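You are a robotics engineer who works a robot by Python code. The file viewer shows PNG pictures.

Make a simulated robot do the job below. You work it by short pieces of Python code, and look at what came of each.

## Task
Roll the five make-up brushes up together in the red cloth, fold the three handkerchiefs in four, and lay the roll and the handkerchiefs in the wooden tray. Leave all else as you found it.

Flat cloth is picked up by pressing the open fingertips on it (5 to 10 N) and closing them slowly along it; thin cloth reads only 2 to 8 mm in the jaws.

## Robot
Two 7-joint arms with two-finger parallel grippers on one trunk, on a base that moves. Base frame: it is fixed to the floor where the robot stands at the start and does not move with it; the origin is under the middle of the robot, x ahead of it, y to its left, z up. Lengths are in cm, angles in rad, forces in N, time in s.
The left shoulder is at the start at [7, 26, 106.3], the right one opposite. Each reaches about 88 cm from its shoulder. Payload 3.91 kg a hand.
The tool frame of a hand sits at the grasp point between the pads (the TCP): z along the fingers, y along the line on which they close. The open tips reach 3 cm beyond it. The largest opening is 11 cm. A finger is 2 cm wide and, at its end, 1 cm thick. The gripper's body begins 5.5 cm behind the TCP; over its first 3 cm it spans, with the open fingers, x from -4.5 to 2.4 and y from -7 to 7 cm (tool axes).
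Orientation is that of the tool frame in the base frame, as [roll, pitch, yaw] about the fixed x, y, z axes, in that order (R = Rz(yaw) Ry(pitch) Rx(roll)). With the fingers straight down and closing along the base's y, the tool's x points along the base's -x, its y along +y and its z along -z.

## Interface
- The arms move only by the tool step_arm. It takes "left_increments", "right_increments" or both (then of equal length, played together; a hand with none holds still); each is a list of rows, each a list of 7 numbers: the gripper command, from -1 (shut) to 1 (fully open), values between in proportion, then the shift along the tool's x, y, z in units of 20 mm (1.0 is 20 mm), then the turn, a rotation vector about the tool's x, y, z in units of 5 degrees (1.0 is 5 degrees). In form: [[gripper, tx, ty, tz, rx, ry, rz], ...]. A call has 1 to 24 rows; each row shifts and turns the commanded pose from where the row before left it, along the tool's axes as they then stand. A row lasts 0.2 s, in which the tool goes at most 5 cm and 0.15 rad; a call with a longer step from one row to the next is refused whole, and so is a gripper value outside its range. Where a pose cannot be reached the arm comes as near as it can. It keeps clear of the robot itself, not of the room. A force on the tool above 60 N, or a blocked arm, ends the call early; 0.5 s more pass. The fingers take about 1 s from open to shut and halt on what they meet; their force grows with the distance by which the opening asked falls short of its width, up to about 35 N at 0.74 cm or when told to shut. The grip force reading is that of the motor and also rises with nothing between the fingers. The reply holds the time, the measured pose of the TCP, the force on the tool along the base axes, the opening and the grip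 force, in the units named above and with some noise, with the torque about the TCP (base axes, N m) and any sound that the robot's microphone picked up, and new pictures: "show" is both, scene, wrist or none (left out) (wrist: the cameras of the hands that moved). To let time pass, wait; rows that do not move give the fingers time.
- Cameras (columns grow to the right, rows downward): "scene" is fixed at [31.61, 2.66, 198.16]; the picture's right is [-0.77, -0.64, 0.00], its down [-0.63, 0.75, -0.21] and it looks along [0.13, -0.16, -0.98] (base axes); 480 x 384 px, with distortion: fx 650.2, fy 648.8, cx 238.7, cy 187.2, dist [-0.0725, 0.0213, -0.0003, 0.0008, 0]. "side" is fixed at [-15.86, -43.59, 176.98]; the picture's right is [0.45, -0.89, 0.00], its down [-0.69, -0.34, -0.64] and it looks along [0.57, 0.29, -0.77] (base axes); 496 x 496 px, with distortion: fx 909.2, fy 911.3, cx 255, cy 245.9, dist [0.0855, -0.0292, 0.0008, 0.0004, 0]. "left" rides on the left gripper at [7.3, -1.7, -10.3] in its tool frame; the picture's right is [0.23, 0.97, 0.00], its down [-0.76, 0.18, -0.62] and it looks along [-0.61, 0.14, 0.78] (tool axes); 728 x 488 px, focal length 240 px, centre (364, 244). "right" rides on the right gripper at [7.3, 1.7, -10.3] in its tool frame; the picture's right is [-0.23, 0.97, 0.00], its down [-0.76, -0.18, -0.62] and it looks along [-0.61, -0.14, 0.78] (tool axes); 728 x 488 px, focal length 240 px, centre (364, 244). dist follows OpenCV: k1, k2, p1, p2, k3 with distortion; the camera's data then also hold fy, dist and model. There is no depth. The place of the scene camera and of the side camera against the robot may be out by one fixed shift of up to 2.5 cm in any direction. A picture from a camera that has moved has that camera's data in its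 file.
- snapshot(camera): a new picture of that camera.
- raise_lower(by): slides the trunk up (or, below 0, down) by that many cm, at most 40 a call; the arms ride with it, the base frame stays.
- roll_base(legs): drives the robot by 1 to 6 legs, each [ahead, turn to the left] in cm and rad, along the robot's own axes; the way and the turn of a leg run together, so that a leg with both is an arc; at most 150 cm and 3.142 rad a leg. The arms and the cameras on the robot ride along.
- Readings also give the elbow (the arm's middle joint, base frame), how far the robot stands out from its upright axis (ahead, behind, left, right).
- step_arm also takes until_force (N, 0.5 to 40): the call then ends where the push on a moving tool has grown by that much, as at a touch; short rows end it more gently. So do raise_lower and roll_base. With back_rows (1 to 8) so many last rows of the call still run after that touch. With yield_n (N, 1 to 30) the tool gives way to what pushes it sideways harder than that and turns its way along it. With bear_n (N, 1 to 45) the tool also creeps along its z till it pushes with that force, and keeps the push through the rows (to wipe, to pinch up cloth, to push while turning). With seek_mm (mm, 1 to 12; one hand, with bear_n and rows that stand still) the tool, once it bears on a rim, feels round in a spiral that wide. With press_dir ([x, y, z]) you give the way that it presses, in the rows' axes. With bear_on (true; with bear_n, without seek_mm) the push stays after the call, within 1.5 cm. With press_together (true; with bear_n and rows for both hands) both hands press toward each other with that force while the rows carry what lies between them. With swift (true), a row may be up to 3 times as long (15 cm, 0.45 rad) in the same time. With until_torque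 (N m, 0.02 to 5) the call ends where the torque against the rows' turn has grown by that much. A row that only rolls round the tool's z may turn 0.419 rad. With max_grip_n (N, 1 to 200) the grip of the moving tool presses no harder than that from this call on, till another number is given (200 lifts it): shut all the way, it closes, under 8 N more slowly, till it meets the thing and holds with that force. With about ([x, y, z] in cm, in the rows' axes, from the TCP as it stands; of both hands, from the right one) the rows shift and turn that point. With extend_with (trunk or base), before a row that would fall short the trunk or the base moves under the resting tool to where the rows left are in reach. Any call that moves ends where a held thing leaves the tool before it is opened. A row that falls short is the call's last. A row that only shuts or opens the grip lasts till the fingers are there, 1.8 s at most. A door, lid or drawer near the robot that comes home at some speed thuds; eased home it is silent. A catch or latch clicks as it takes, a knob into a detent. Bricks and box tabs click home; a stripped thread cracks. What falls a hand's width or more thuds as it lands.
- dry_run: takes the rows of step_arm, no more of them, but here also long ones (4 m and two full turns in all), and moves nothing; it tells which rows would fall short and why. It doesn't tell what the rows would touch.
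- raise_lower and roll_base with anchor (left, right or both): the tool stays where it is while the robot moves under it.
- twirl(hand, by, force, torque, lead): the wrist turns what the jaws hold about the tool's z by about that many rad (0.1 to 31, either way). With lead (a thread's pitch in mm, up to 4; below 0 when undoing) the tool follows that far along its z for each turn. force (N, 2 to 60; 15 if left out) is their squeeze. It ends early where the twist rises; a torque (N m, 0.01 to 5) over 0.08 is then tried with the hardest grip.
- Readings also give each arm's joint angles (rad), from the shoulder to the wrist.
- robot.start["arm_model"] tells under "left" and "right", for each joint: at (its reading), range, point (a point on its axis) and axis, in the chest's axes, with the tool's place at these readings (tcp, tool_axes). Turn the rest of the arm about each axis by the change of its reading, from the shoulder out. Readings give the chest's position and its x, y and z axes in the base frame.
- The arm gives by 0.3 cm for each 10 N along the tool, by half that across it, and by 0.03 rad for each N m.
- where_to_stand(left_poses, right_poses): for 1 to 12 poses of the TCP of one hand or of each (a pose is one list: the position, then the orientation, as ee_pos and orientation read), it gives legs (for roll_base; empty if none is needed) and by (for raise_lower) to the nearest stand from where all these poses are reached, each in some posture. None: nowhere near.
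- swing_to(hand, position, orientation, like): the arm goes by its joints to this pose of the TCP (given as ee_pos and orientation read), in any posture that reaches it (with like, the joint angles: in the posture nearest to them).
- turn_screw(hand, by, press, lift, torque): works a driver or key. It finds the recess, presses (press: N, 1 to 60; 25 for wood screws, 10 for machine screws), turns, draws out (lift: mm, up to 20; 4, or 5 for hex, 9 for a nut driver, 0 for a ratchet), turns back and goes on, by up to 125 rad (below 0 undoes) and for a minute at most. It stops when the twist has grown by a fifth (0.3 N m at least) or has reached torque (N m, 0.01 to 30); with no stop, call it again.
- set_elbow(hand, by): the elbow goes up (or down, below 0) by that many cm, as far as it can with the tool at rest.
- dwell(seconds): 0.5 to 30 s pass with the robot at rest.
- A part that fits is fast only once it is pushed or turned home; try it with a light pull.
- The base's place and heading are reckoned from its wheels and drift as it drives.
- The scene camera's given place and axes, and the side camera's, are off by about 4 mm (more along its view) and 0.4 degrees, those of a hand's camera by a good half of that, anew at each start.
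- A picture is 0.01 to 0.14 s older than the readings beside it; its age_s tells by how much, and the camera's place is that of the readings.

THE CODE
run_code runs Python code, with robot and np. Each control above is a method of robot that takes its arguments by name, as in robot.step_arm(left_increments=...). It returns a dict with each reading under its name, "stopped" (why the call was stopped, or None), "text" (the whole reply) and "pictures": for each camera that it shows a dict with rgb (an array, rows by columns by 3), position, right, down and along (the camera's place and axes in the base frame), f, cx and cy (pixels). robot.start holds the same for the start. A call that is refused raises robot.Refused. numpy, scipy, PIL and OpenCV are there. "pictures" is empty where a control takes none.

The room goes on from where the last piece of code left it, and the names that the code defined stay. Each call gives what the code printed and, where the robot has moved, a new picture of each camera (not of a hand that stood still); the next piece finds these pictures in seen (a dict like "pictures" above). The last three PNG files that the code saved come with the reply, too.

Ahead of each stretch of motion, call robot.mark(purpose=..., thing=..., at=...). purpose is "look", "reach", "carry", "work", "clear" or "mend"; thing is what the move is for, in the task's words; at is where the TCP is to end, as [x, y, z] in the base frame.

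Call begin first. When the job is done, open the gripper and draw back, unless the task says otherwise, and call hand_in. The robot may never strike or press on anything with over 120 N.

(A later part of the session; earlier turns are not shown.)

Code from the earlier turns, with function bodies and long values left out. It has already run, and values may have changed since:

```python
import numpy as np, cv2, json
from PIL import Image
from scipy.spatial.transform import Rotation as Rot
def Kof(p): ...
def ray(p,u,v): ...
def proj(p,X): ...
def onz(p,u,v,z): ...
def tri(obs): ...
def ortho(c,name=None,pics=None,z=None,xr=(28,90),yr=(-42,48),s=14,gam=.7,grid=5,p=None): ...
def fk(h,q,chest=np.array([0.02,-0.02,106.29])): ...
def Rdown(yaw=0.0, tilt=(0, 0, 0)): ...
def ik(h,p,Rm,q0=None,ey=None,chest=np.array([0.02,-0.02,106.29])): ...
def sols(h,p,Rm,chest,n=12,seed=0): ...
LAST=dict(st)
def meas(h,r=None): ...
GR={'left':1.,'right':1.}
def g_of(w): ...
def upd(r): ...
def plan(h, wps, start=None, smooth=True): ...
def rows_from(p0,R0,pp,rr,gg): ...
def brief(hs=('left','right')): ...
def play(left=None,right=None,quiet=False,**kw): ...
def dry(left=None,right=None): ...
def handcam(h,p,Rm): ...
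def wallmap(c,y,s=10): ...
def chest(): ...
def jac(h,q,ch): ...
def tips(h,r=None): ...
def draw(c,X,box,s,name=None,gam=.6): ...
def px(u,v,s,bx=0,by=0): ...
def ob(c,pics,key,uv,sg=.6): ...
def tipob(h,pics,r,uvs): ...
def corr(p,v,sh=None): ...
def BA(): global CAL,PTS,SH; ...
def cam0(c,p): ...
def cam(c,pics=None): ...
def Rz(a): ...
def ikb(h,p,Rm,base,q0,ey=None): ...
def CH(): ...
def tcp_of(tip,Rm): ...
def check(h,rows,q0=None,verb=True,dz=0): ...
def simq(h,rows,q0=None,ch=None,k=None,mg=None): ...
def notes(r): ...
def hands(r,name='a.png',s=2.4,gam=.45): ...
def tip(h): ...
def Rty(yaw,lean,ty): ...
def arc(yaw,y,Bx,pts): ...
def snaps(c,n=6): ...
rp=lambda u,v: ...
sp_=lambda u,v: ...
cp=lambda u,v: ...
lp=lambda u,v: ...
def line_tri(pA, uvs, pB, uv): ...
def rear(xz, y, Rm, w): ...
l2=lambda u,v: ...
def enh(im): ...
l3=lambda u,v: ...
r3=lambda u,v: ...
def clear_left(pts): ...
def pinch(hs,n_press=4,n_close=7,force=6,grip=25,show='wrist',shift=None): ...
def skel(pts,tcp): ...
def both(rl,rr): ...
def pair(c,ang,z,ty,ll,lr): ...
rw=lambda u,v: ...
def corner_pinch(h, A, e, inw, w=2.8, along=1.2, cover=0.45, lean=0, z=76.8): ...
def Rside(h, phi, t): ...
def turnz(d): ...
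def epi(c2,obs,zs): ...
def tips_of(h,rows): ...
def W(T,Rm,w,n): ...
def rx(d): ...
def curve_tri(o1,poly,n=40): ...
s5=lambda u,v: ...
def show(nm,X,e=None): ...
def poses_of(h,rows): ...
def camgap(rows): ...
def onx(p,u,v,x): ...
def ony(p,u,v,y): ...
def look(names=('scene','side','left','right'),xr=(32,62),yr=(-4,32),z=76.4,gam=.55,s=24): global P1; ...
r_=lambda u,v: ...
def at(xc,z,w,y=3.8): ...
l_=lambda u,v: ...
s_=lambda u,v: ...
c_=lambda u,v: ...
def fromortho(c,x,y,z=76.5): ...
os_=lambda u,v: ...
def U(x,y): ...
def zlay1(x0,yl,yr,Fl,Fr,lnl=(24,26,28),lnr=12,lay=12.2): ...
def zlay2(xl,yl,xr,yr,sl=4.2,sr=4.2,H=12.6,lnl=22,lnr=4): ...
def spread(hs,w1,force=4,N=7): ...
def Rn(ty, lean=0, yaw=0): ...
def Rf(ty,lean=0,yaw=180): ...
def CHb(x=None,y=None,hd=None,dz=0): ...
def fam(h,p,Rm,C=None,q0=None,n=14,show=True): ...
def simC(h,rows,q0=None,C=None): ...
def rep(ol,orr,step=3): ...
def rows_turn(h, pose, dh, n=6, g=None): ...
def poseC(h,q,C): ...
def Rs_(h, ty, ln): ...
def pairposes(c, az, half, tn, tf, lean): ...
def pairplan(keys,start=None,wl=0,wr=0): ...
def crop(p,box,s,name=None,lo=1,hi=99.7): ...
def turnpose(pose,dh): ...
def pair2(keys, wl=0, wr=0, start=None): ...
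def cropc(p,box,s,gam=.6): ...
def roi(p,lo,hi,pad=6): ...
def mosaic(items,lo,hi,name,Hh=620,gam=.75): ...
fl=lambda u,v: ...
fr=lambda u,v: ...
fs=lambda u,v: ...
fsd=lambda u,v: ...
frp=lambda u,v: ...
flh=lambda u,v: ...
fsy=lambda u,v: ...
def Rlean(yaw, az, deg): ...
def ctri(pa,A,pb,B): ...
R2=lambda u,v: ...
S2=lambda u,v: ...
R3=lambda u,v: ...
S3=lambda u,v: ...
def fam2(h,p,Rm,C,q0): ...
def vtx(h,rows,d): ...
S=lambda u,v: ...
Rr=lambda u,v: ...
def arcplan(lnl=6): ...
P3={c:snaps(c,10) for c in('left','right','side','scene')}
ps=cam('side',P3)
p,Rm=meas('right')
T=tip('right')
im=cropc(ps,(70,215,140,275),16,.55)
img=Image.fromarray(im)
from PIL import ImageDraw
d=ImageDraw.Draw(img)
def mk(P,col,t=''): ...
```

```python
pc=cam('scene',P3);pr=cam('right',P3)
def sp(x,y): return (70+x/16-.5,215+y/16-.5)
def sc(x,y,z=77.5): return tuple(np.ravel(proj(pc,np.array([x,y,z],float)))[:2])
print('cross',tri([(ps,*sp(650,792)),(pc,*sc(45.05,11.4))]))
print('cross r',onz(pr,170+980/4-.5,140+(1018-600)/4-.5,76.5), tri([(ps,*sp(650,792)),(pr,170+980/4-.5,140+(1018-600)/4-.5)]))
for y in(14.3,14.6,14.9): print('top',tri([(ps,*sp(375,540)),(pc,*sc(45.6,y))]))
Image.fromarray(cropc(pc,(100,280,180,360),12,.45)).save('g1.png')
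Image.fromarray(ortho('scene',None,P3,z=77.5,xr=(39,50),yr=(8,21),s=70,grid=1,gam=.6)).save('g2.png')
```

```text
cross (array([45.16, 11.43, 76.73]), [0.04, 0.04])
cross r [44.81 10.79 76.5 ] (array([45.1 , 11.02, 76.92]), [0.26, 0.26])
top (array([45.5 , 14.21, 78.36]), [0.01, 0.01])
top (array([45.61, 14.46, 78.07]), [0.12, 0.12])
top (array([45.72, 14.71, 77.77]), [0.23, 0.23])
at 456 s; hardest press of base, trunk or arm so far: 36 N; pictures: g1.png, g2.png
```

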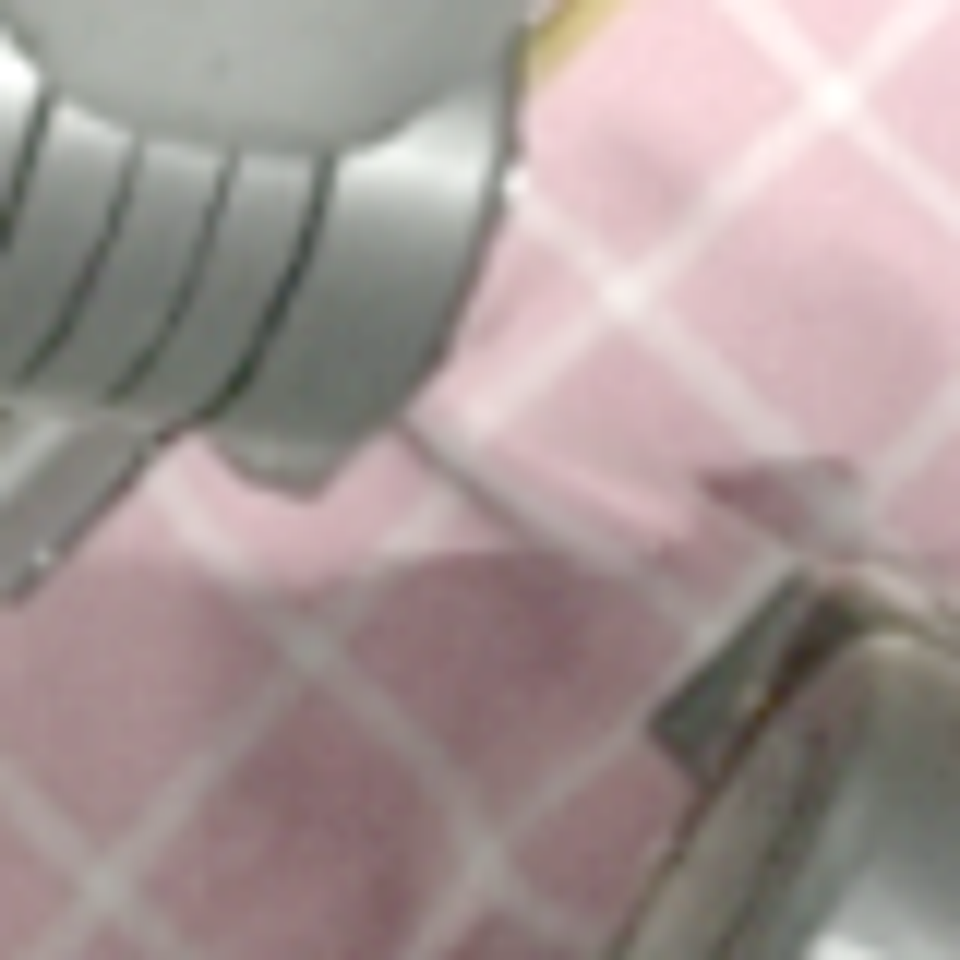

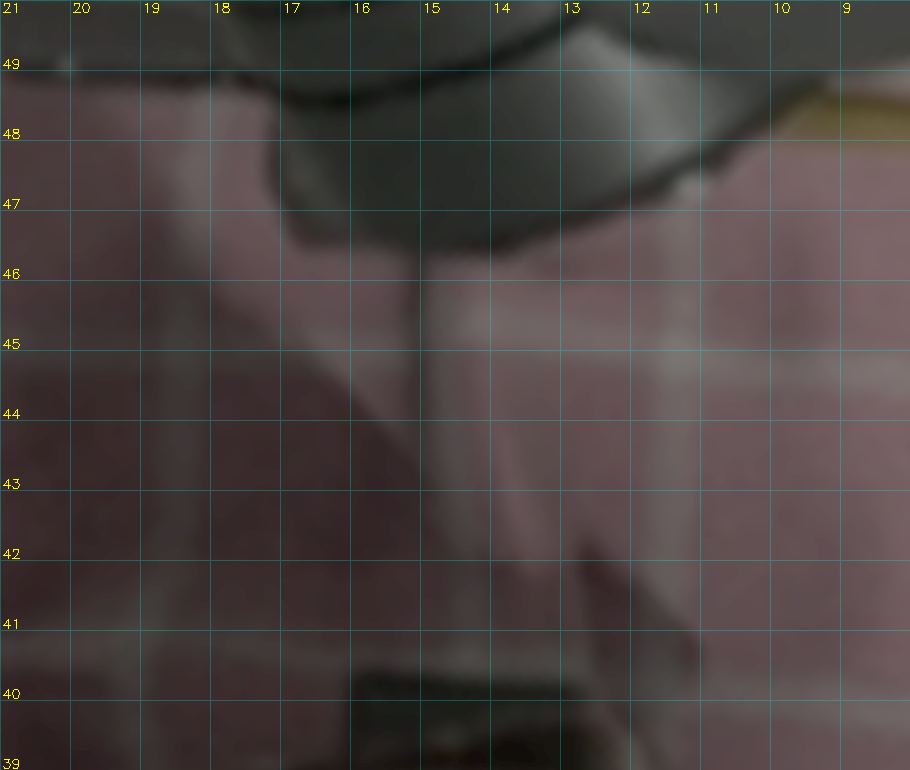

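```python
robot.mark(purpose='mend',thing='pink handkerchief',at=[47.4,13.65,79.7])
Rr=Rf(6,0,176.5)
rr=plan('right',[W((48.8,13.6,77.1),Rr,0.5,2),W((48.6,13.65,77.3),Rr,2.8,3),W((47.1,13.65,76.8),Rr,2.8,3)])
if both(None,rr):
    r=play(None,rr,show='none');print(tip('right'))
    P3={c:snaps(c,10) for c in('right','side')}
    Image.fromarray(cropc(cam('right',P3),(260,160,470,310),7,.5)).save('g1.png')
    Image.fromarray(cropc(cam('side',P3),(60,205,150,285),12,.55)).save('g2.png')
```

```text
right: end elbow [ 48.85  -9.87 115.  ] q [ 2.05 -0.01 -2.15  1.54 -0.94  0.59  0.63] err 0.00 elbow ymax/xmax -9.9/49.0
arm-arm min 12.9 end 12.9
dry: every row is in reach
right pos [47.36 13.59 79.48] F [-0.2 -0.1 -0.5] w 2.84 gf 0.2 elb [ 48.9  -9.8 115.1] q [ 2.06 -0.01 -2.16  1.55 -0.92  0.58  0.64]
[47.06 13.59 76.5 ]
at 459 s; hardest press of base, trunk or arm so far: 36 N; pictures: scene, right, side, g1.png, g2.png
```

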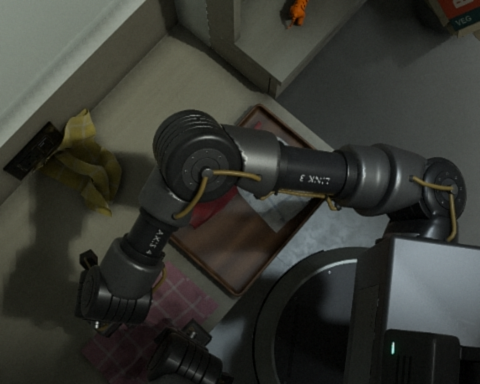

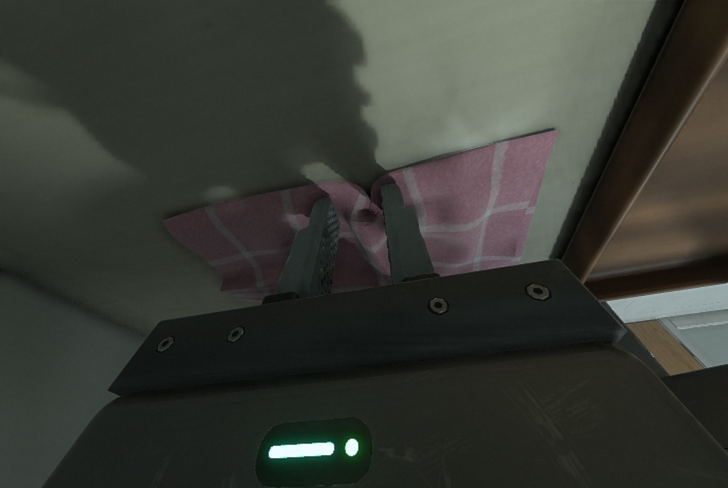

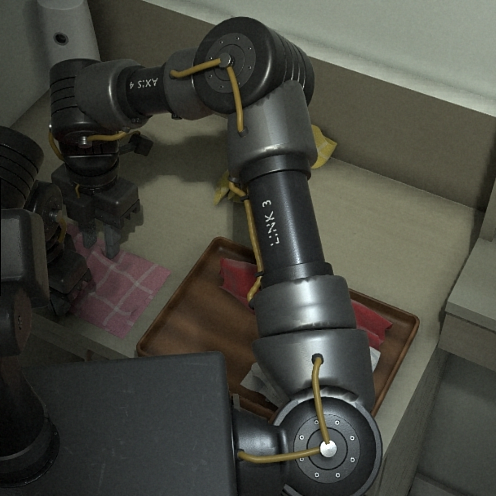

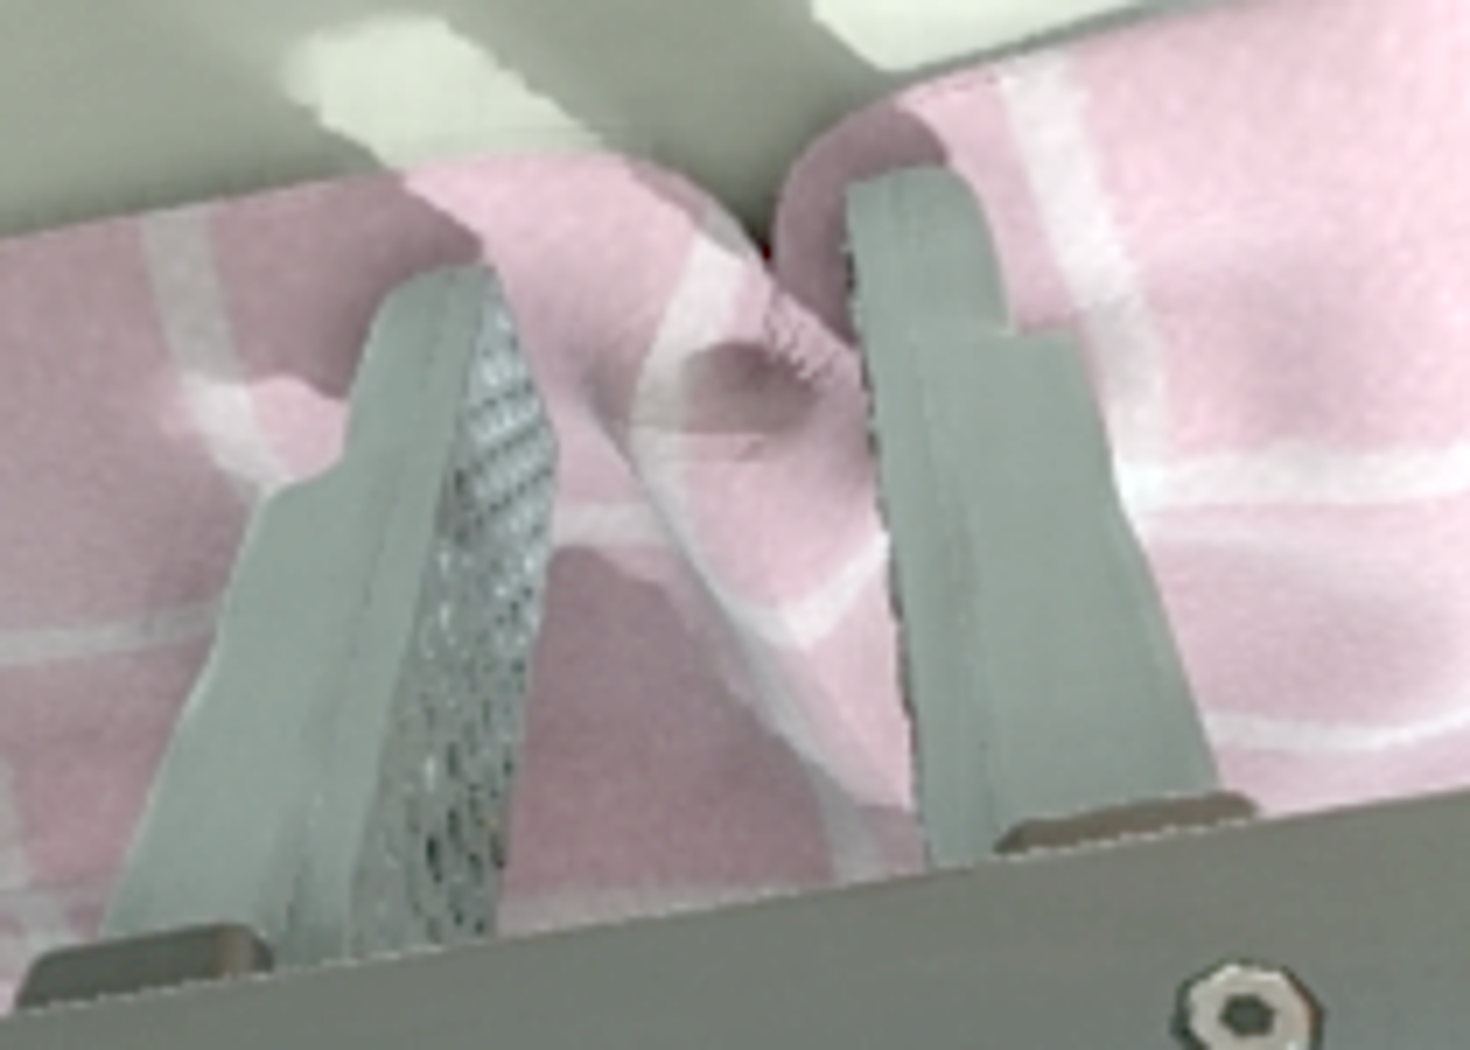

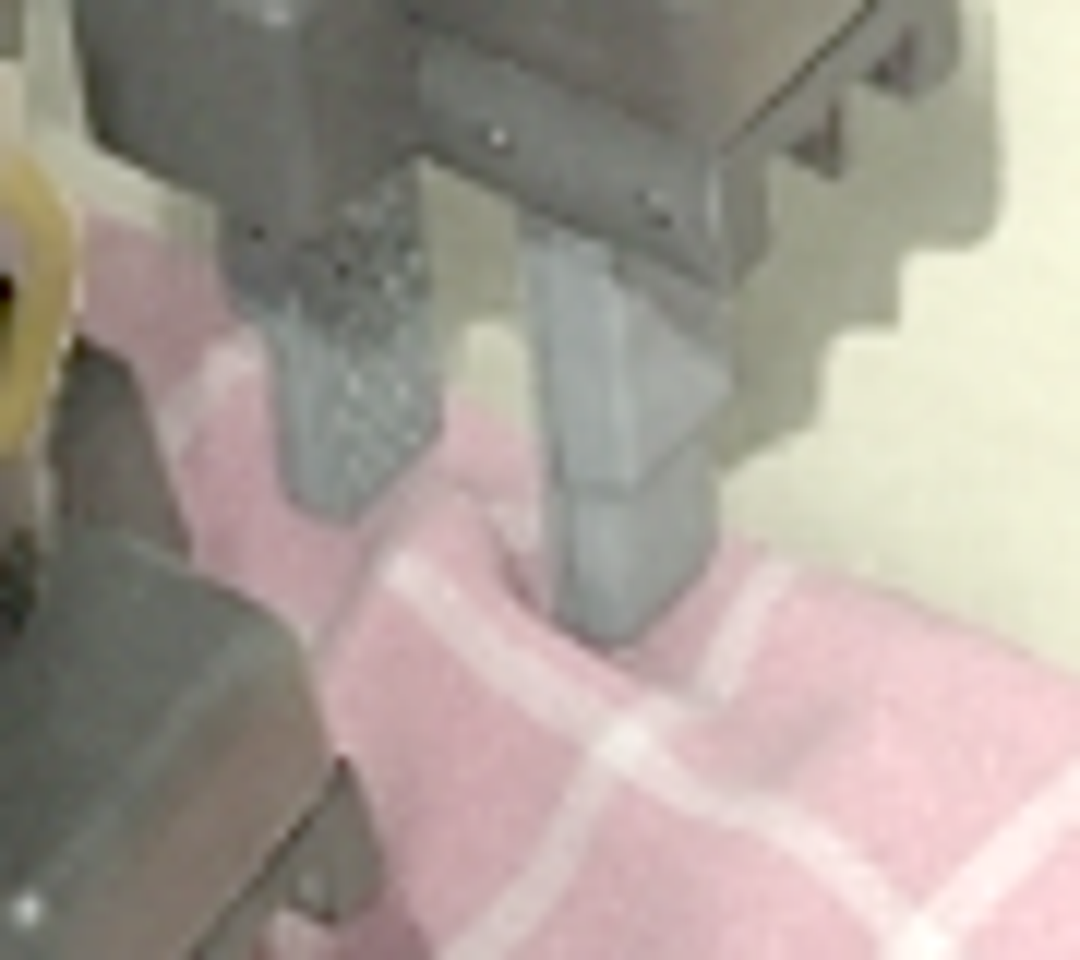

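```python
rows=[[float(GR['right']+(-1-GR['right'])*(i+1)/5),0,0,0,0,0,0] for i in range(5)]+[[-1,0,0,0,0,0,0]]*2
r=play(None,rows,max_grip_n=30,show='none')
P3={c:snaps(c,10) for c in('right','side')}
Image.fromarray(cropc(cam('right',P3),(260,160,470,310),6,.5)).save('g1.png')
Image.fromarray(cropc(cam('side',P3),(60,205,150,285),11,.55)).save('g2.png')
```

```text
right pos [47.38 13.56 79.48] F [-0.3 -0.4 -0.4] w 0.2 gf 35.0 elb [ 48.9  -9.8 115.1] q [ 2.06 -0.01 -2.16  1.56 -0.92  0.58  0.64]
at 462 s; hardest press of base, trunk or arm so far: 36 N; pictures: scene, right, side, g1.png, g2.png
```

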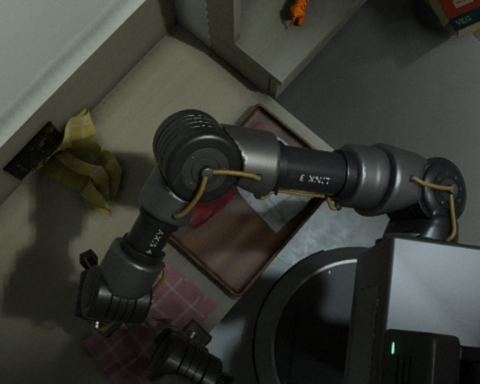

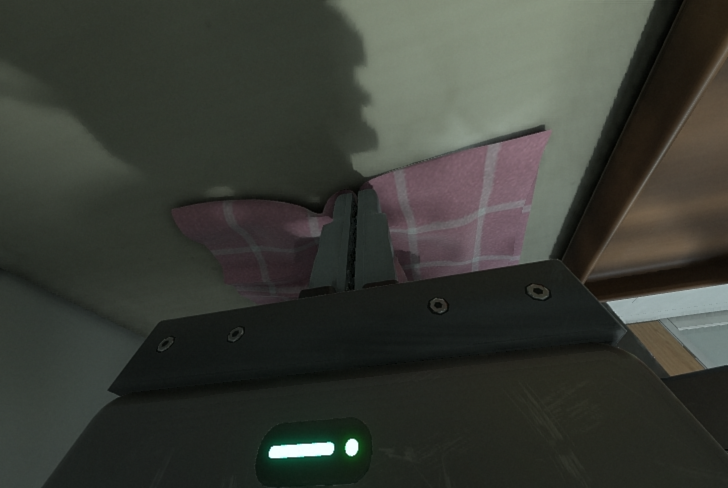

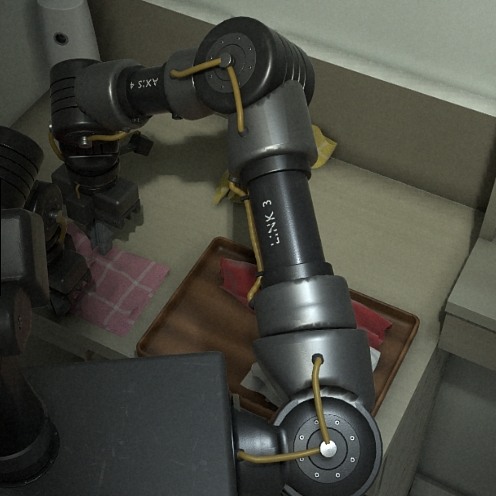

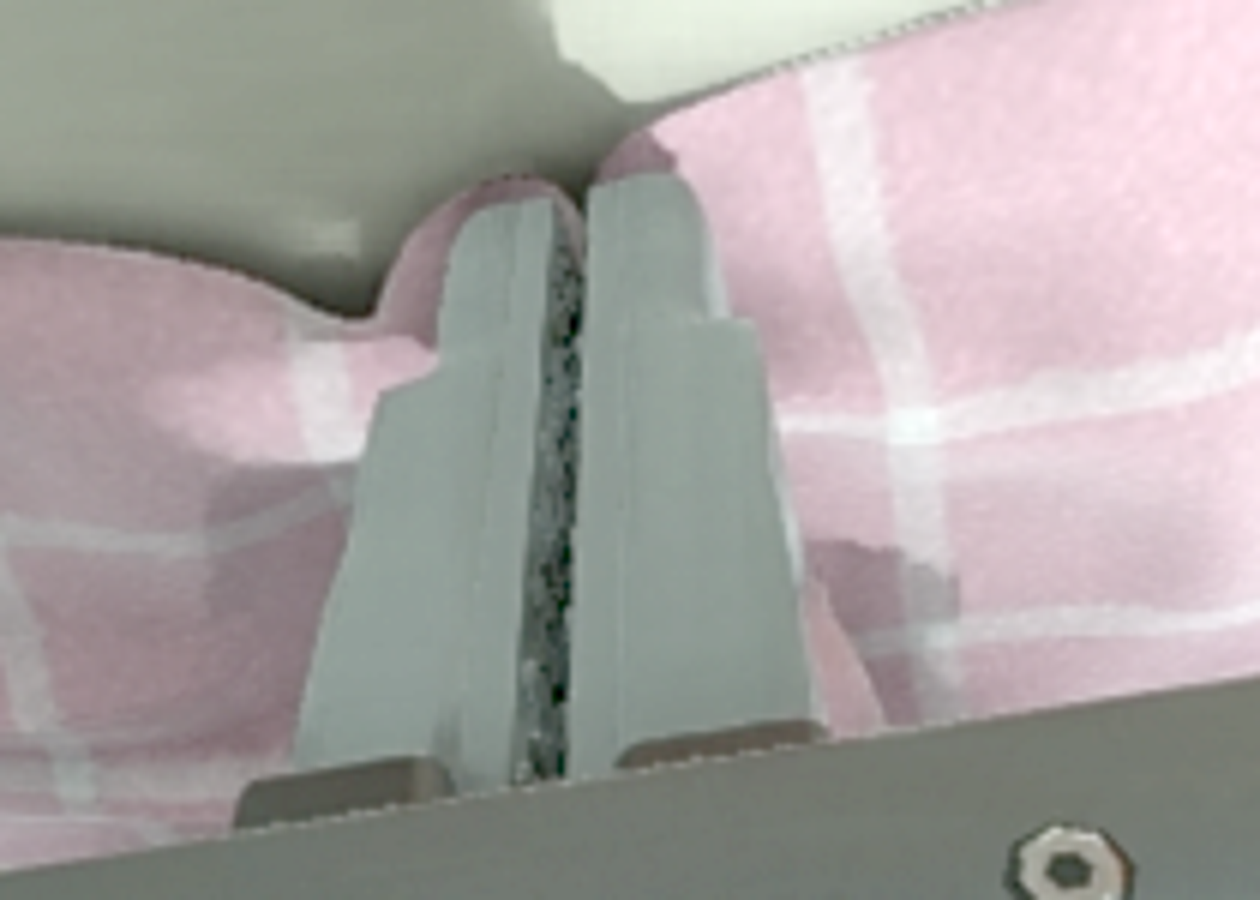

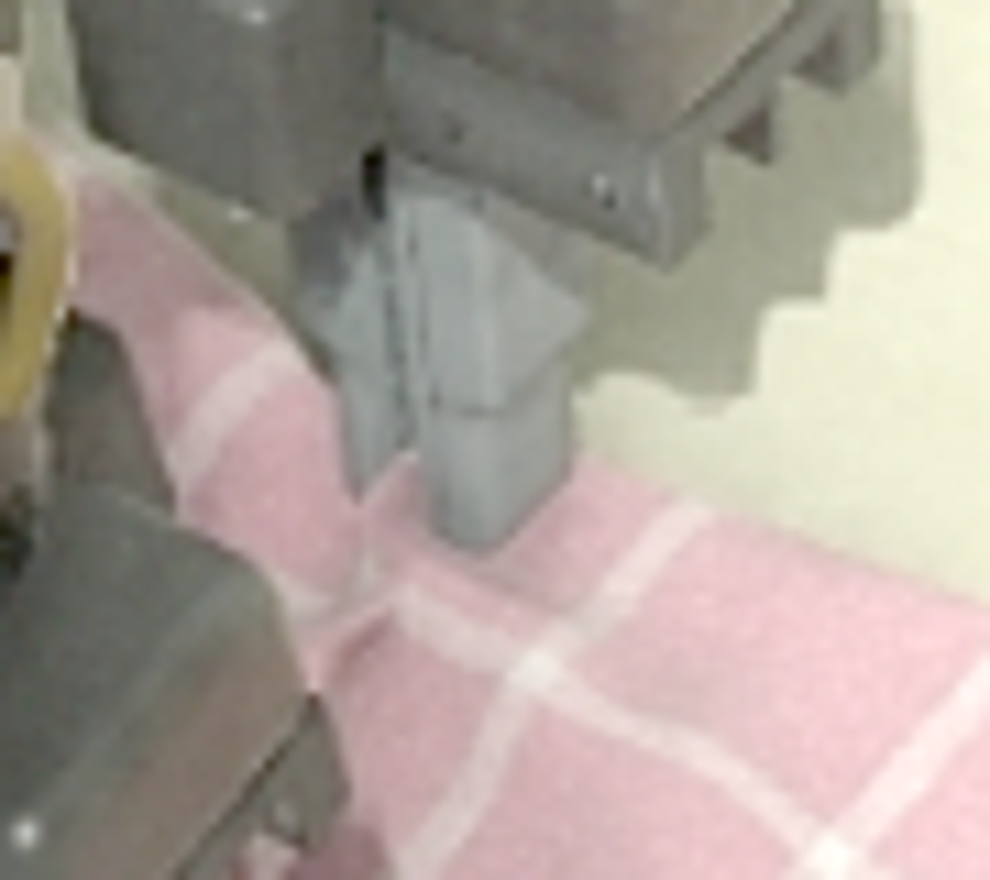

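```python
robot.mark(purpose='work',thing='pink handkerchief',at=[47.3,13.6,91.5])
tl,tr=tip('left'),tip('right');print(tl,tr)
rl=plan('left',[W((36.0,13.0,81.6),Rn(4,0,-4),0,7)])
rr=plan('right',[W((47.15,13.3,81.9),Rf(7,0,176.5),0,7)])
if both(rl,rr):
    r=play(rl,rr,show='none')
    P3={c:snaps(c,8) for c in('left','right','side','scene')}
    Image.fromarray(np.vstack([cropc(cam('left',P3),(200,140,540,310),4,.5),cropc(cam('right',P3),(200,140,540,310),4,.5)])).save('g1.png')
    Image.fromarray(cropc(cam('side',P3),(20,180,180,350),6,.55)).save('g2.png')
    Image.fromarray(np.hstack([ortho(c,None,P3,z=76.4,xr=(32,53),yr=(1,28),s=28,grid=1,gam=.5) for c in('left','right')])).save('g3.png')
```

```text
[36.04 13.25 76.11] [47.09 13.56 76.49]
left: end elbow [ 21.69  32.95 116.69] q [ 2.07  0.12 -1.76  2.03 -1.22  0.32  2.89] err 0.00 elbow ymax/xmax 32.9/23.1 gaps wall/dryer [ 1.95 11.56]
right: end elbow [ 47.77 -11.21 118.23] q [ 2.15  0.01 -2.14  1.54 -0.96  0.7   0.61] err 0.00 elbow ymax/xmax -10.0/48.7
arm-arm min 12.8 end 13.1
dry: every row is in reach
left pos [35.79 13.11 84.25] F [ 0.7  0.4 -0.3] w 0.17 gf 31.4 elb [ 21.4  32.4 117.7] q [ 2.11  0.11 -1.81  2.04 -1.15  0.33  2.9 ]
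right pos [47.6  13.38 84.81] F [-0.2  0.  -1.1] w 0.2 gf 35.8 elb [ 48.  -11.1 118. ] q [ 2.14  0.01 -2.13  1.52 -0.97  0.71  0.6 ]
at 464 s; hardest press of base, trunk or arm so far: 36 N; pictures: scene, right, left, side, g1.png, g2.png, g3.png
```

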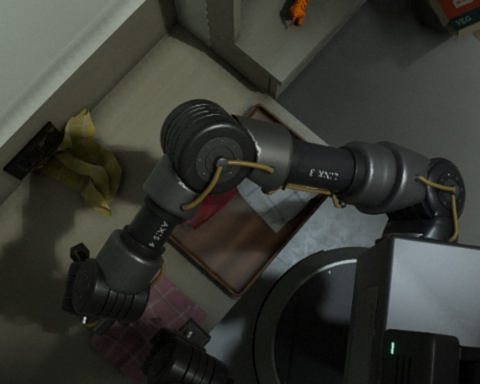

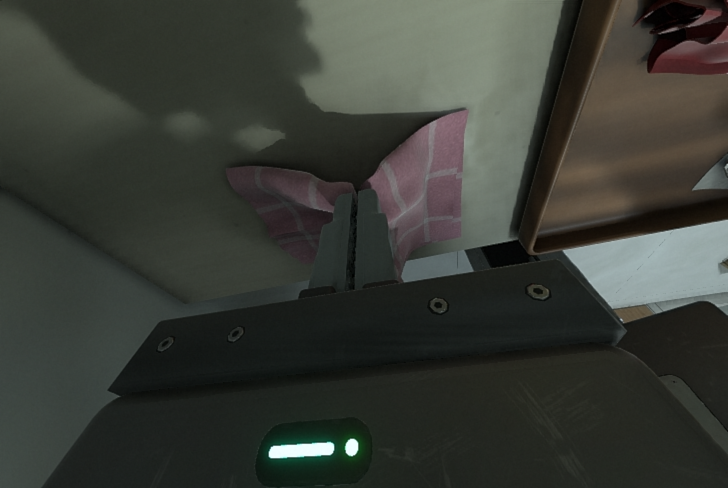

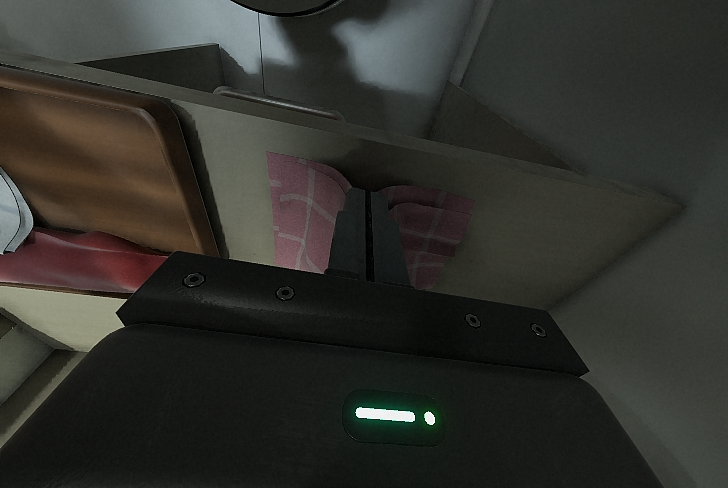

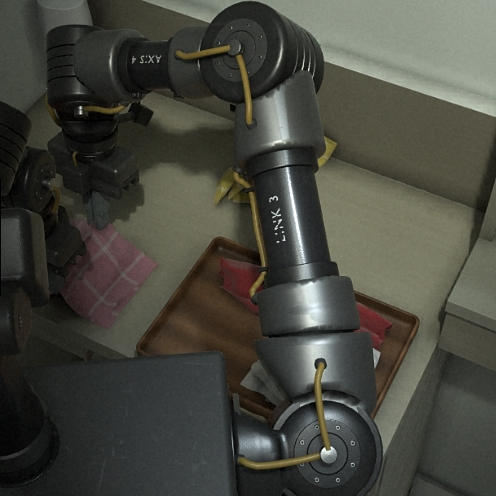

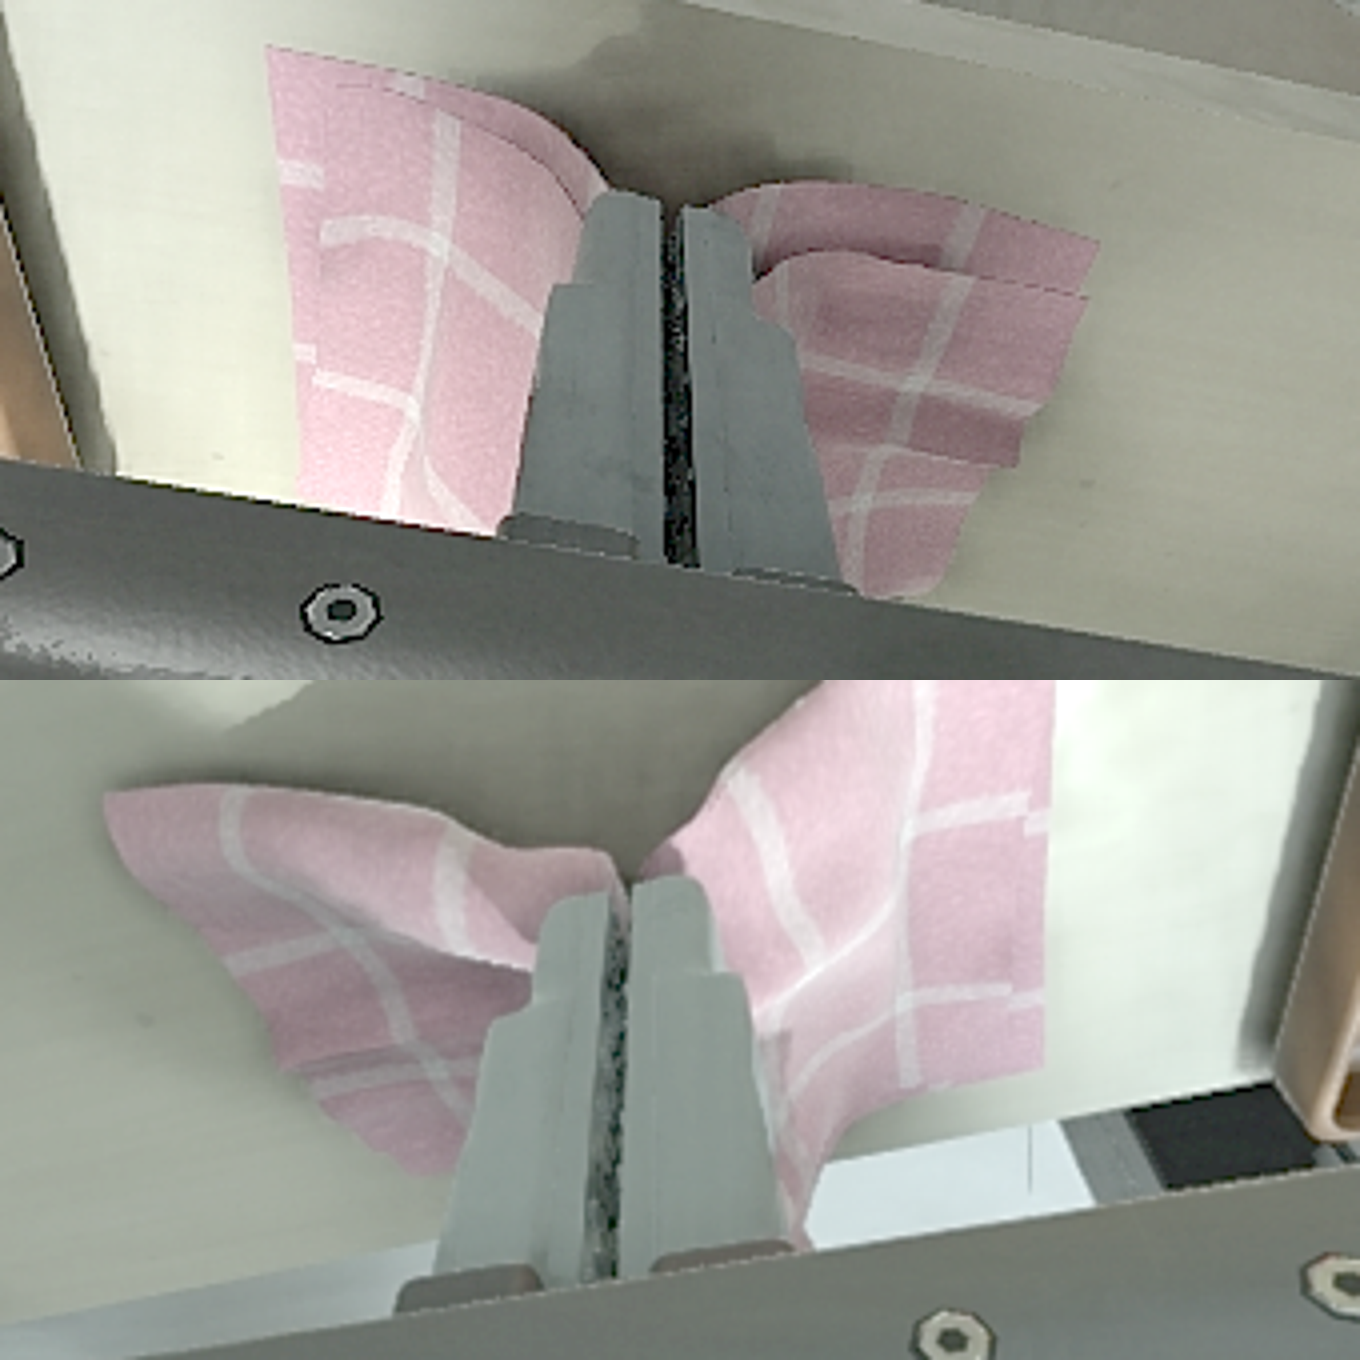

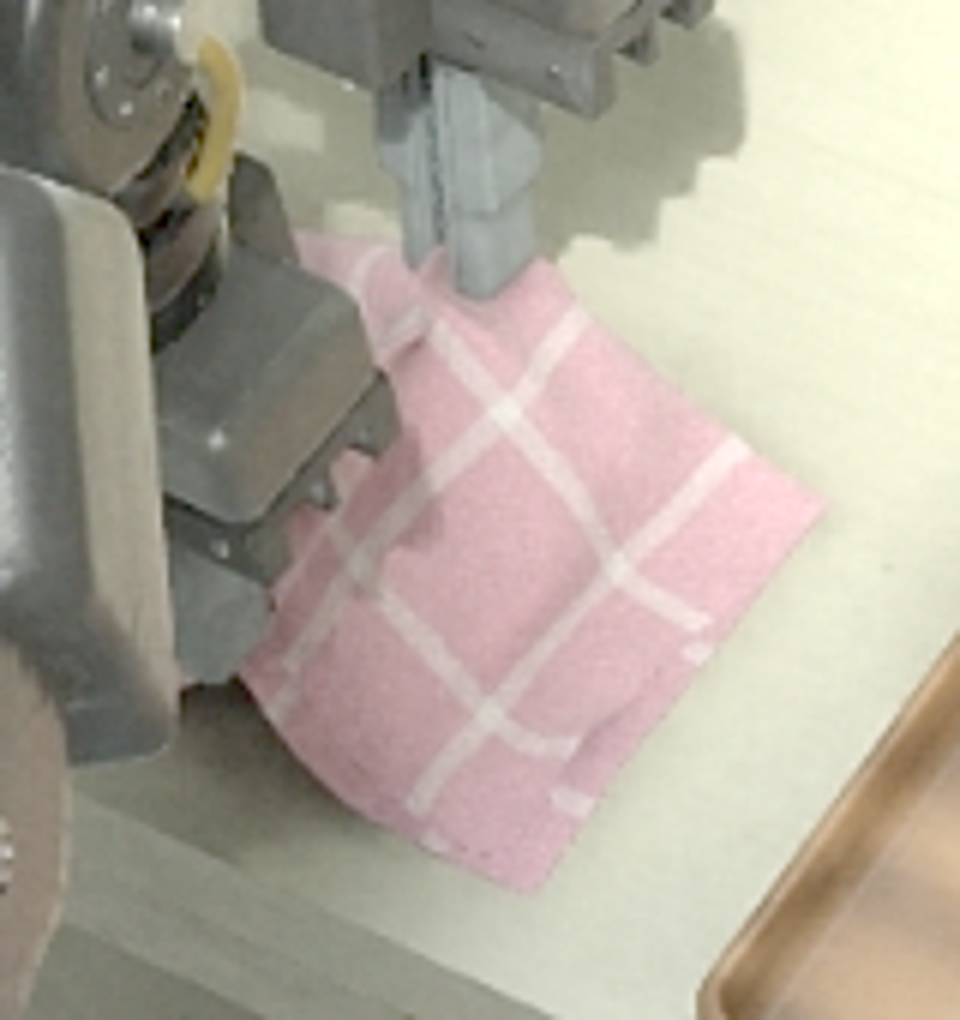

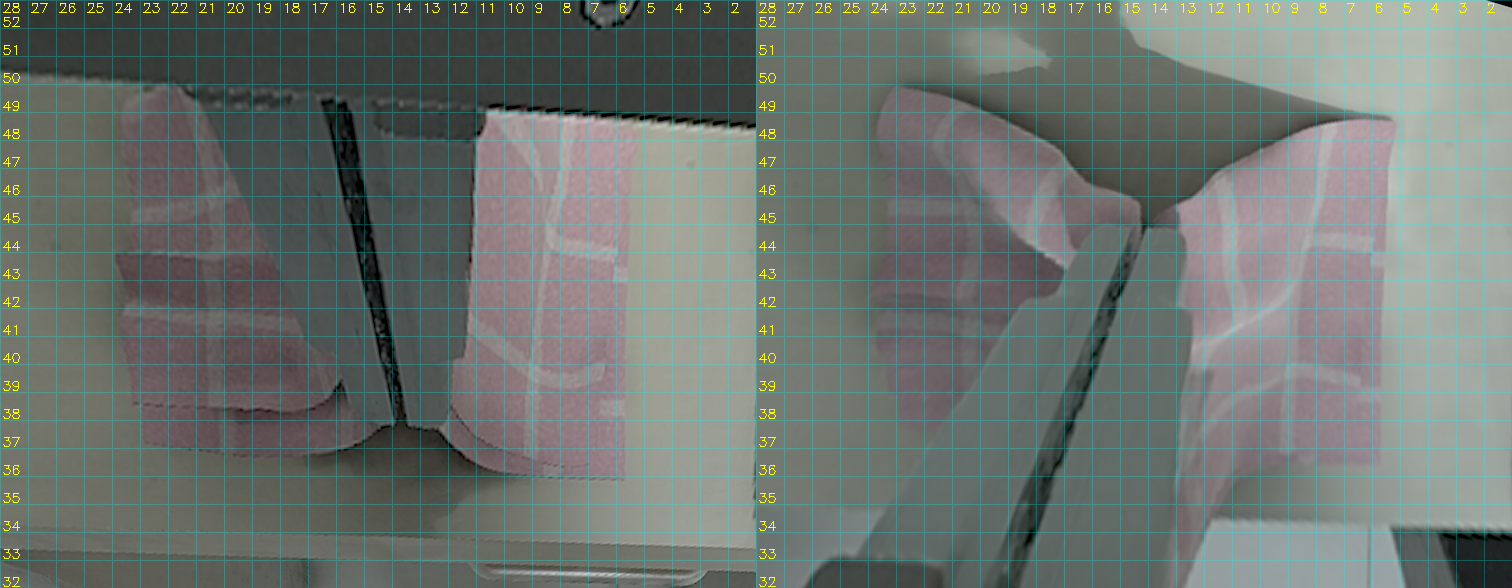

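```python
def pose2(a,b,tn,tf,lean):
    a=np.array(a,float);b=np.array(b,float);az=np.degrees(np.arctan2(b[1]-a[1],b[0]-a[0]));Z=Rot.from_euler('z',az,degrees=True).as_matrix()
    Rl=Z@Rn(tn,lean,0);Rr=Z@Rf(tf,lean,180);return (tcp_of(a,Rl),Rl),(tcp_of(b,Rr),Rr)
hd0=LAST['robot x, y, heading'][2]
def trial(hd,xh=30,tn=8,tf=4,verb=True):
    dh=hd-hd0;bx,by,_=LAST['robot x, y, heading'];c=np.array([bx,by,0]);Z=Rot.from_euler('z',-dh).as_matrix()
    a=c+Z@(np.array([xh,-2.0,90.3])-c);b=c+Z@(np.array([xh,-13.1,90.6])-c)
    m1=(np.array([35.6,12.6,88.6]),np.array([46.6,11.2,88.9]))
    mid=(a+b)/2*0.55+0.45*(m1[0]+m1[1])/2;az=np.arctan2(b[1]-a[1],b[0]-a[0])*0.55;e=np.array([np.cos(az),np.sin(az),0.027])*5.55
    rl,rr=pair2([(m1[0],m1[1],5,7,0,7),(mid-e,mid+e,6,6,10,7),(a,b,tn,tf,22,7)])
    ol=simC('left',rl);orr=simC('right',rr)
    C=CHb(hd=hd);ql,qr=ol[-1][0],orr[-1][0]
    st=(poseC('left',ql,C),poseC('right',qr,C))
    keys=[((x,-2.0,z),(x,-13.1,z+.3),tn,tf,ln,n) for x,z,ln,n in((xh-.2,86.6,23,4),(37,85.6,27,7),(41,83.7,30,4),(44.6,81,33,5),(46.0,79.6,35,4))]
    rl2,rr2=pair2(keys,start=st)
    o2l=simC('left',rl2,ql,C);o2r=simC('right',rr2,qr,C)
    if verb: print('hd',hd,a,b);rep(ol,orr,4);print('--');rep(o2l,o2r,5)
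    return rl,rr
for hd in(0.05,0.25): trial(hd)
```

```text
hd 0.05 [21.78 10.53 90.3 ] [27.11  0.8  90.6 ]
0 [ 2.11  0.12 -1.8   2.04 -1.16  0.33  2.89] [ 21.  33. 118.] 0.0 | [ 2.15  0.01 -2.12  1.53 -0.97  0.71  0.61] [ 48. -11. 118.] 0.0 13.2
4 [ 2.18  0.15 -1.71  2.01 -1.22  0.45  2.84] [ 19.  33. 120.] 0.0 | [ 2.24  0.05 -2.09  1.55 -1.02  0.78  0.64] [ 47. -13. 121.] 0.0 13.2
8 [ 2.21  0.2  -1.67  2.05 -1.2   0.51  2.71] [ 18.  34. 121.] 0.0 | [ 2.28  0.09 -2.02  1.64 -1.08  0.8   0.82] [ 47. -15. 123.] 0.0 13.2
12 [ 2.19  0.33 -1.59  2.22 -1.13  0.59  2.57] [ 15.  38. 120.] 0.0 | [ 2.27  0.14 -1.84  1.86 -1.12  0.79  1.3 ] [ 48. -17. 123.] 0.0 13.2
16 [ 2.16  0.4  -1.55  2.27 -1.07  0.71  2.37] [ 13.  40. 119.] 0.0 | [ 2.22  0.19 -1.67  2.04 -1.09  0.82  1.82] [ 49. -18. 122.] 0.0 13.0
20 [ 2.13  0.41 -1.55  2.25 -1.05  0.85  2.11] [ 14.  40. 118.] 0.0 | [ 2.15  0.23 -1.54  2.15 -1.02  0.84  2.28] [ 51. -18. 119.] 0.0 13.2
20 [ 2.13  0.41 -1.55  2.25 -1.05  0.85  2.11] [ 14.  40. 118.] 0.0 | [ 2.15  0.23 -1.54  2.15 -1.02  0.84  2.28] [ 51. -18. 119.] 0.0 13.2
--
0 [ 2.12  0.4  -1.56  2.26 -1.05  0.84  2.11] [ 37.  28. 118.] 0.0 | [ 2.14  0.22 -1.55  2.15 -1.02  0.83  2.28] [ 42. -41. 119.] 0.0 13.2
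5 [ 2.05  0.39 -1.63  2.23 -1.06  0.77  2.04] [ 39.  28. 115.] 0.0 | [ 2.06  0.22 -1.62  2.13 -1.02  0.76  2.21] [ 43. -41. 116.] 0.0 13.2
10 [ 2.04  0.33 -1.76  1.97 -1.14  0.86  1.75] [ 40.  26. 115.] 0.0 | [ 2.06  0.2  -1.76  1.9  -1.09  0.87  1.92] [ 43. -40. 116.] 0.0 13.2
15 [ 2.01  0.24 -1.91  1.72 -1.19  0.94  1.51] [ 41.  22. 114.] 0.0 | [ 2.03  0.13 -1.92  1.67 -1.11  0.96  1.69] [ 44. -38. 115.] 0.0 13.2
20 [ 1.98  0.15 -2.05  1.51 -1.2   1.02  1.34] [ 42.  19. 113.] 0.0 | [ 2.    0.05 -2.06  1.49 -1.11  1.05  1.52] [ 45. -35. 113.] 0.0 13.2
23 [ 1.96  0.11 -2.11  1.44 -1.2   1.07  1.27] [ 43.  18. 112.] 0.0 | [ 1.98  0.02 -2.11  1.42 -1.11  1.1   1.47] [ 45. -34. 113.] 0.0 13.2
hd 0.25 [25.81  6.04 90.3 ] [29.1  -4.56 90.6 ]
0 [ 2.11  0.12 -1.8   2.04 -1.16  0.33  2.89] [ 21.  33. 118.] 0.0 | [ 2.15  0.01 -2.12  1.53 -0.97  0.71  0.61] [ 48. -11. 118.] 0.0 13.2
4 [ 2.18  0.15 -1.71  2.01 -1.22  0.45  2.83] [ 19.  33. 120.] 0.0 | [ 2.24  0.05 -2.09  1.55 -1.02  0.78  0.63] [ 47. -13. 121.] 0.0 13.2
8 [ 2.21  0.19 -1.67  2.03 -1.2   0.52  2.67] [ 18.  34. 121.] 0.0 | [ 2.28  0.11 -2.01  1.65 -1.08  0.79  0.85] [ 47. -16. 123.] 0.0 13.1
12 [ 2.19  0.26 -1.6   2.14 -1.12  0.6   2.47] [ 17.  36. 120.] 0.0 | [ 2.27  0.23 -1.84  1.94 -1.12  0.77  1.4 ] [ 49. -20. 123.] 0.0 13.2
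16 [ 2.17  0.25 -1.58  2.13 -1.07  0.73  2.21] [ 17.  36. 120.] 0.0 | [ 2.24  0.34 -1.67  2.19 -1.05  0.8   1.98] [ 51. -23. 121.] 0.0 12.9
20 [ 2.16  0.18 -1.61  2.06 -1.06  0.89  1.89] [ 19.  34. 120.] 0.0 | [ 2.18  0.44 -1.56  2.34 -0.93  0.81  2.5 ] [ 53. -26. 119.] 0.0 13.2
20 [ 2.16  0.18 -1.61  2.06 -1.06  0.89  1.89] [ 19.  34. 120.] 0.0 | [ 2.18  0.44 -1.56  2.34 -0.93  0.81  2.5 ] [ 53. -26. 119.] 0.0 13.2
--
0 [ 2.15  0.18 -1.61  2.06 -1.06  0.88  1.89] [ 32.  27. 119.] 0.0 | [ 2.17  0.43 -1.57  2.34 -0.93  0.79  2.5 ] [ 46. -41. 119.] 0.0 13.2
5 [ 2.08  0.15 -1.68  2.02 -1.06  0.83  1.83] [ 33.  26. 117.] 0.0 | [ 2.09  0.43 -1.64  2.33 -0.95  0.72  2.42] [ 48. -40. 116.] 0.0 13.2
10 [ 2.09  0.06 -1.84  1.74 -1.11  0.95  1.56] [ 34.  23. 117.] 0.0 | [ 2.07  0.45 -1.76  2.12 -1.04  0.8   2.12] [ 48. -41. 115.] 0.0 13.2
15 [ 2.07 -0.08 -2.04  1.46 -1.12  1.1   1.33] [ 36.  18. 116.] 0.0 | [ 2.03  0.42 -1.89  1.92 -1.09  0.86  1.87] [ 49. -40. 114.] 0.0 13.2
20 [ 2.03 -0.22 -2.24  1.23 -1.09  1.26  1.18] [ 37.  13. 113.] 0.0 | [ 1.99  0.38 -1.99  1.75 -1.11  0.91  1.7 ] [ 50. -38. 112.] 0.0 13.2
23 [ 2.01 -0.27 -2.33  1.14 -1.07  1.34  1.13] [ 37.  12. 112.] 0.0 | [ 1.97  0.36 -2.03  1.69 -1.11  0.94  1.65] [ 50. -37. 112.] 0.0 13.2
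at 464 s; hardest press of base, trunk or arm so far: 36 N; pictures: none, as the robot has not moved
```

```python
def ends(c,az,z): 
    e=np.array([np.cos(np.radians(az)),np.sin(np.radians(az)),0.027])*5.55;c=np.array([c[0],c[1],z]);return c-e,c+e
def trial2(c1,az1,ln1,hd,z1=92.5,verb=True):
    m=ends((41.2,11.6),-4,88.5);a,b=ends(c1,az1,z1)
    rl,rr=pair2([(m[0],m[1],4,7,0,7),(a,b,4,7,ln1,7)])
    ol=simC('left',rl);orr=simC('right',rr)
    C=CHb(hd=hd);ql,qr=ol[-1][0],orr[-1][0]
    st=(poseC('left',ql,C),poseC('right',qr,C))
    print(c1,az1,ln1,'elbow ymax',round(max(o[1][3][1] for o in ol),1),'after turn tips',[np.round(p+3*R_[:,2],1) for p,R_ in st])
    if verb:
        rep(ol,orr,5)
    return rl,rr,st,ql,qr,C
for c1,az1,ln1 in(((39,8),-20,0),((37,5),-30,5),((36,4),-35,10),((38,6),-35,10),((35,2),-40,10)): trial2(c1,az1,ln1,0.05,verb=False)
```

```text
(39, 8) -20 0 elbow ymax 32.6 after turn tips [array([39.9, -8.2, 92.4]), array([ 47.2, -16.6,  92.7])]
(37, 5) -30 5 elbow ymax 32.6 after turn tips [array([37.5, -9.3, 92.4]), array([ 43.3, -18.8,  92.7])]
(36, 4) -35 10 elbow ymax 33.0 after turn tips [array([36.5, -9.5, 92.4]), array([ 41.5, -19.5,  92.7])]
(38, 6) -35 10 elbow ymax 33.2 after turn tips [array([39.2, -8.7, 92.4]), array([ 44.2, -18.7,  92.7])]
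(35, 2) -40 10 elbow ymax 32.6 after turn tips [array([ 35.1, -10.6,  92.4]), array([ 39.2, -20.9,  92.7])]
at 464 s; hardest press of base, trunk or arm so far: 36 N; pictures: none, as the robot has not moved
```

```python
rl,rr,st,ql,qr,C=trial2((37,5),-30,5,0.05)
if both(rl,rr):
    robot.mark(purpose='carry',thing='pink handkerchief',at=[46.5,-13,82])
    r=play(rl,rr,show='none')
    P3={c:snaps(c,8) for c in('left','right','side','scene')}
    Image.fromarray(np.hstack([cropc(cam('left',P3),(260,120,480,310),4,.5),cropc(cam('right',P3),(260,120,480,310),4,.5)])).save('g1.png')
    Image.fromarray(cropc(cam('side',P3),(20,150,220,380),5,.55)).save('g2.png')
```

```text
(37, 5) -30 5 elbow ymax 32.6 after turn tips [array([37.5, -9.3, 92.4]), array([ 43.3, -18.8,  92.7])]
0 [ 2.11  0.12 -1.8   2.04 -1.17  0.33  2.9 ] [ 21.  33. 118.] 0.0 | [ 2.15  0.01 -2.13  1.53 -0.97  0.71  0.6 ] [ 48. -11. 118.] 0.0 13.2
5 [ 2.19  0.13 -1.7   2.   -1.24  0.47  2.88] [ 20.  32. 121.] 0.0 | [ 2.26  0.06 -2.09  1.56 -1.01  0.79  0.6 ] [ 47. -14. 122.] 0.0 13.1
10 [ 2.26  0.14 -1.62  2.02 -1.2   0.6   2.69] [ 18.  32. 123.] 0.0 | [ 2.34  0.21 -1.95  1.81 -1.09  0.8   0.96] [ 48. -20. 124.] 0.0 12.8
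13 [ 2.26  0.15 -1.58  2.03 -1.18  0.65  2.54] [ 17.  32. 123.] 0.0 | [ 2.36  0.29 -1.88  1.93 -1.12  0.81  1.22] [ 48. -23. 125.] 0.0 13.0
left: end elbow [ 17.42  31.73 123.04] q [ 2.26  0.15 -1.58  2.03 -1.18  0.65  2.54] err 0.00 elbow ymax/xmax 32.6/21.4 gaps wall/dryer [ 2.28 12.4 ]
right: end elbow [ 48.32 -22.99 124.54] q [ 2.36  0.29 -1.88  1.93 -1.12  0.81  1.22] err 0.00 elbow ymax/xmax -11.2/48.3
arm-arm min 12.8 end 13.0
dry: every row is in reach
left pos [32.14  8.08 95.37] F [0.6 0.7 0. ] w 0.17 gf 30.6 elb [ 16.6  31.2 124.2] q [ 2.31  0.15 -1.64  2.04 -1.1   0.66  2.55]
right pos [42.16  2.17 95.57] F [-0.2  0.  -0.7] w 0.2 gf 34.7 elb [ 48.4 -23.1 124.6] q [ 2.36  0.29 -1.88  1.94 -1.12  0.8   1.23]
at 467 s; hardest press of base, trunk or arm so far: 36 N; pictures: scene, right, left, side, g1.png, g2.png
```

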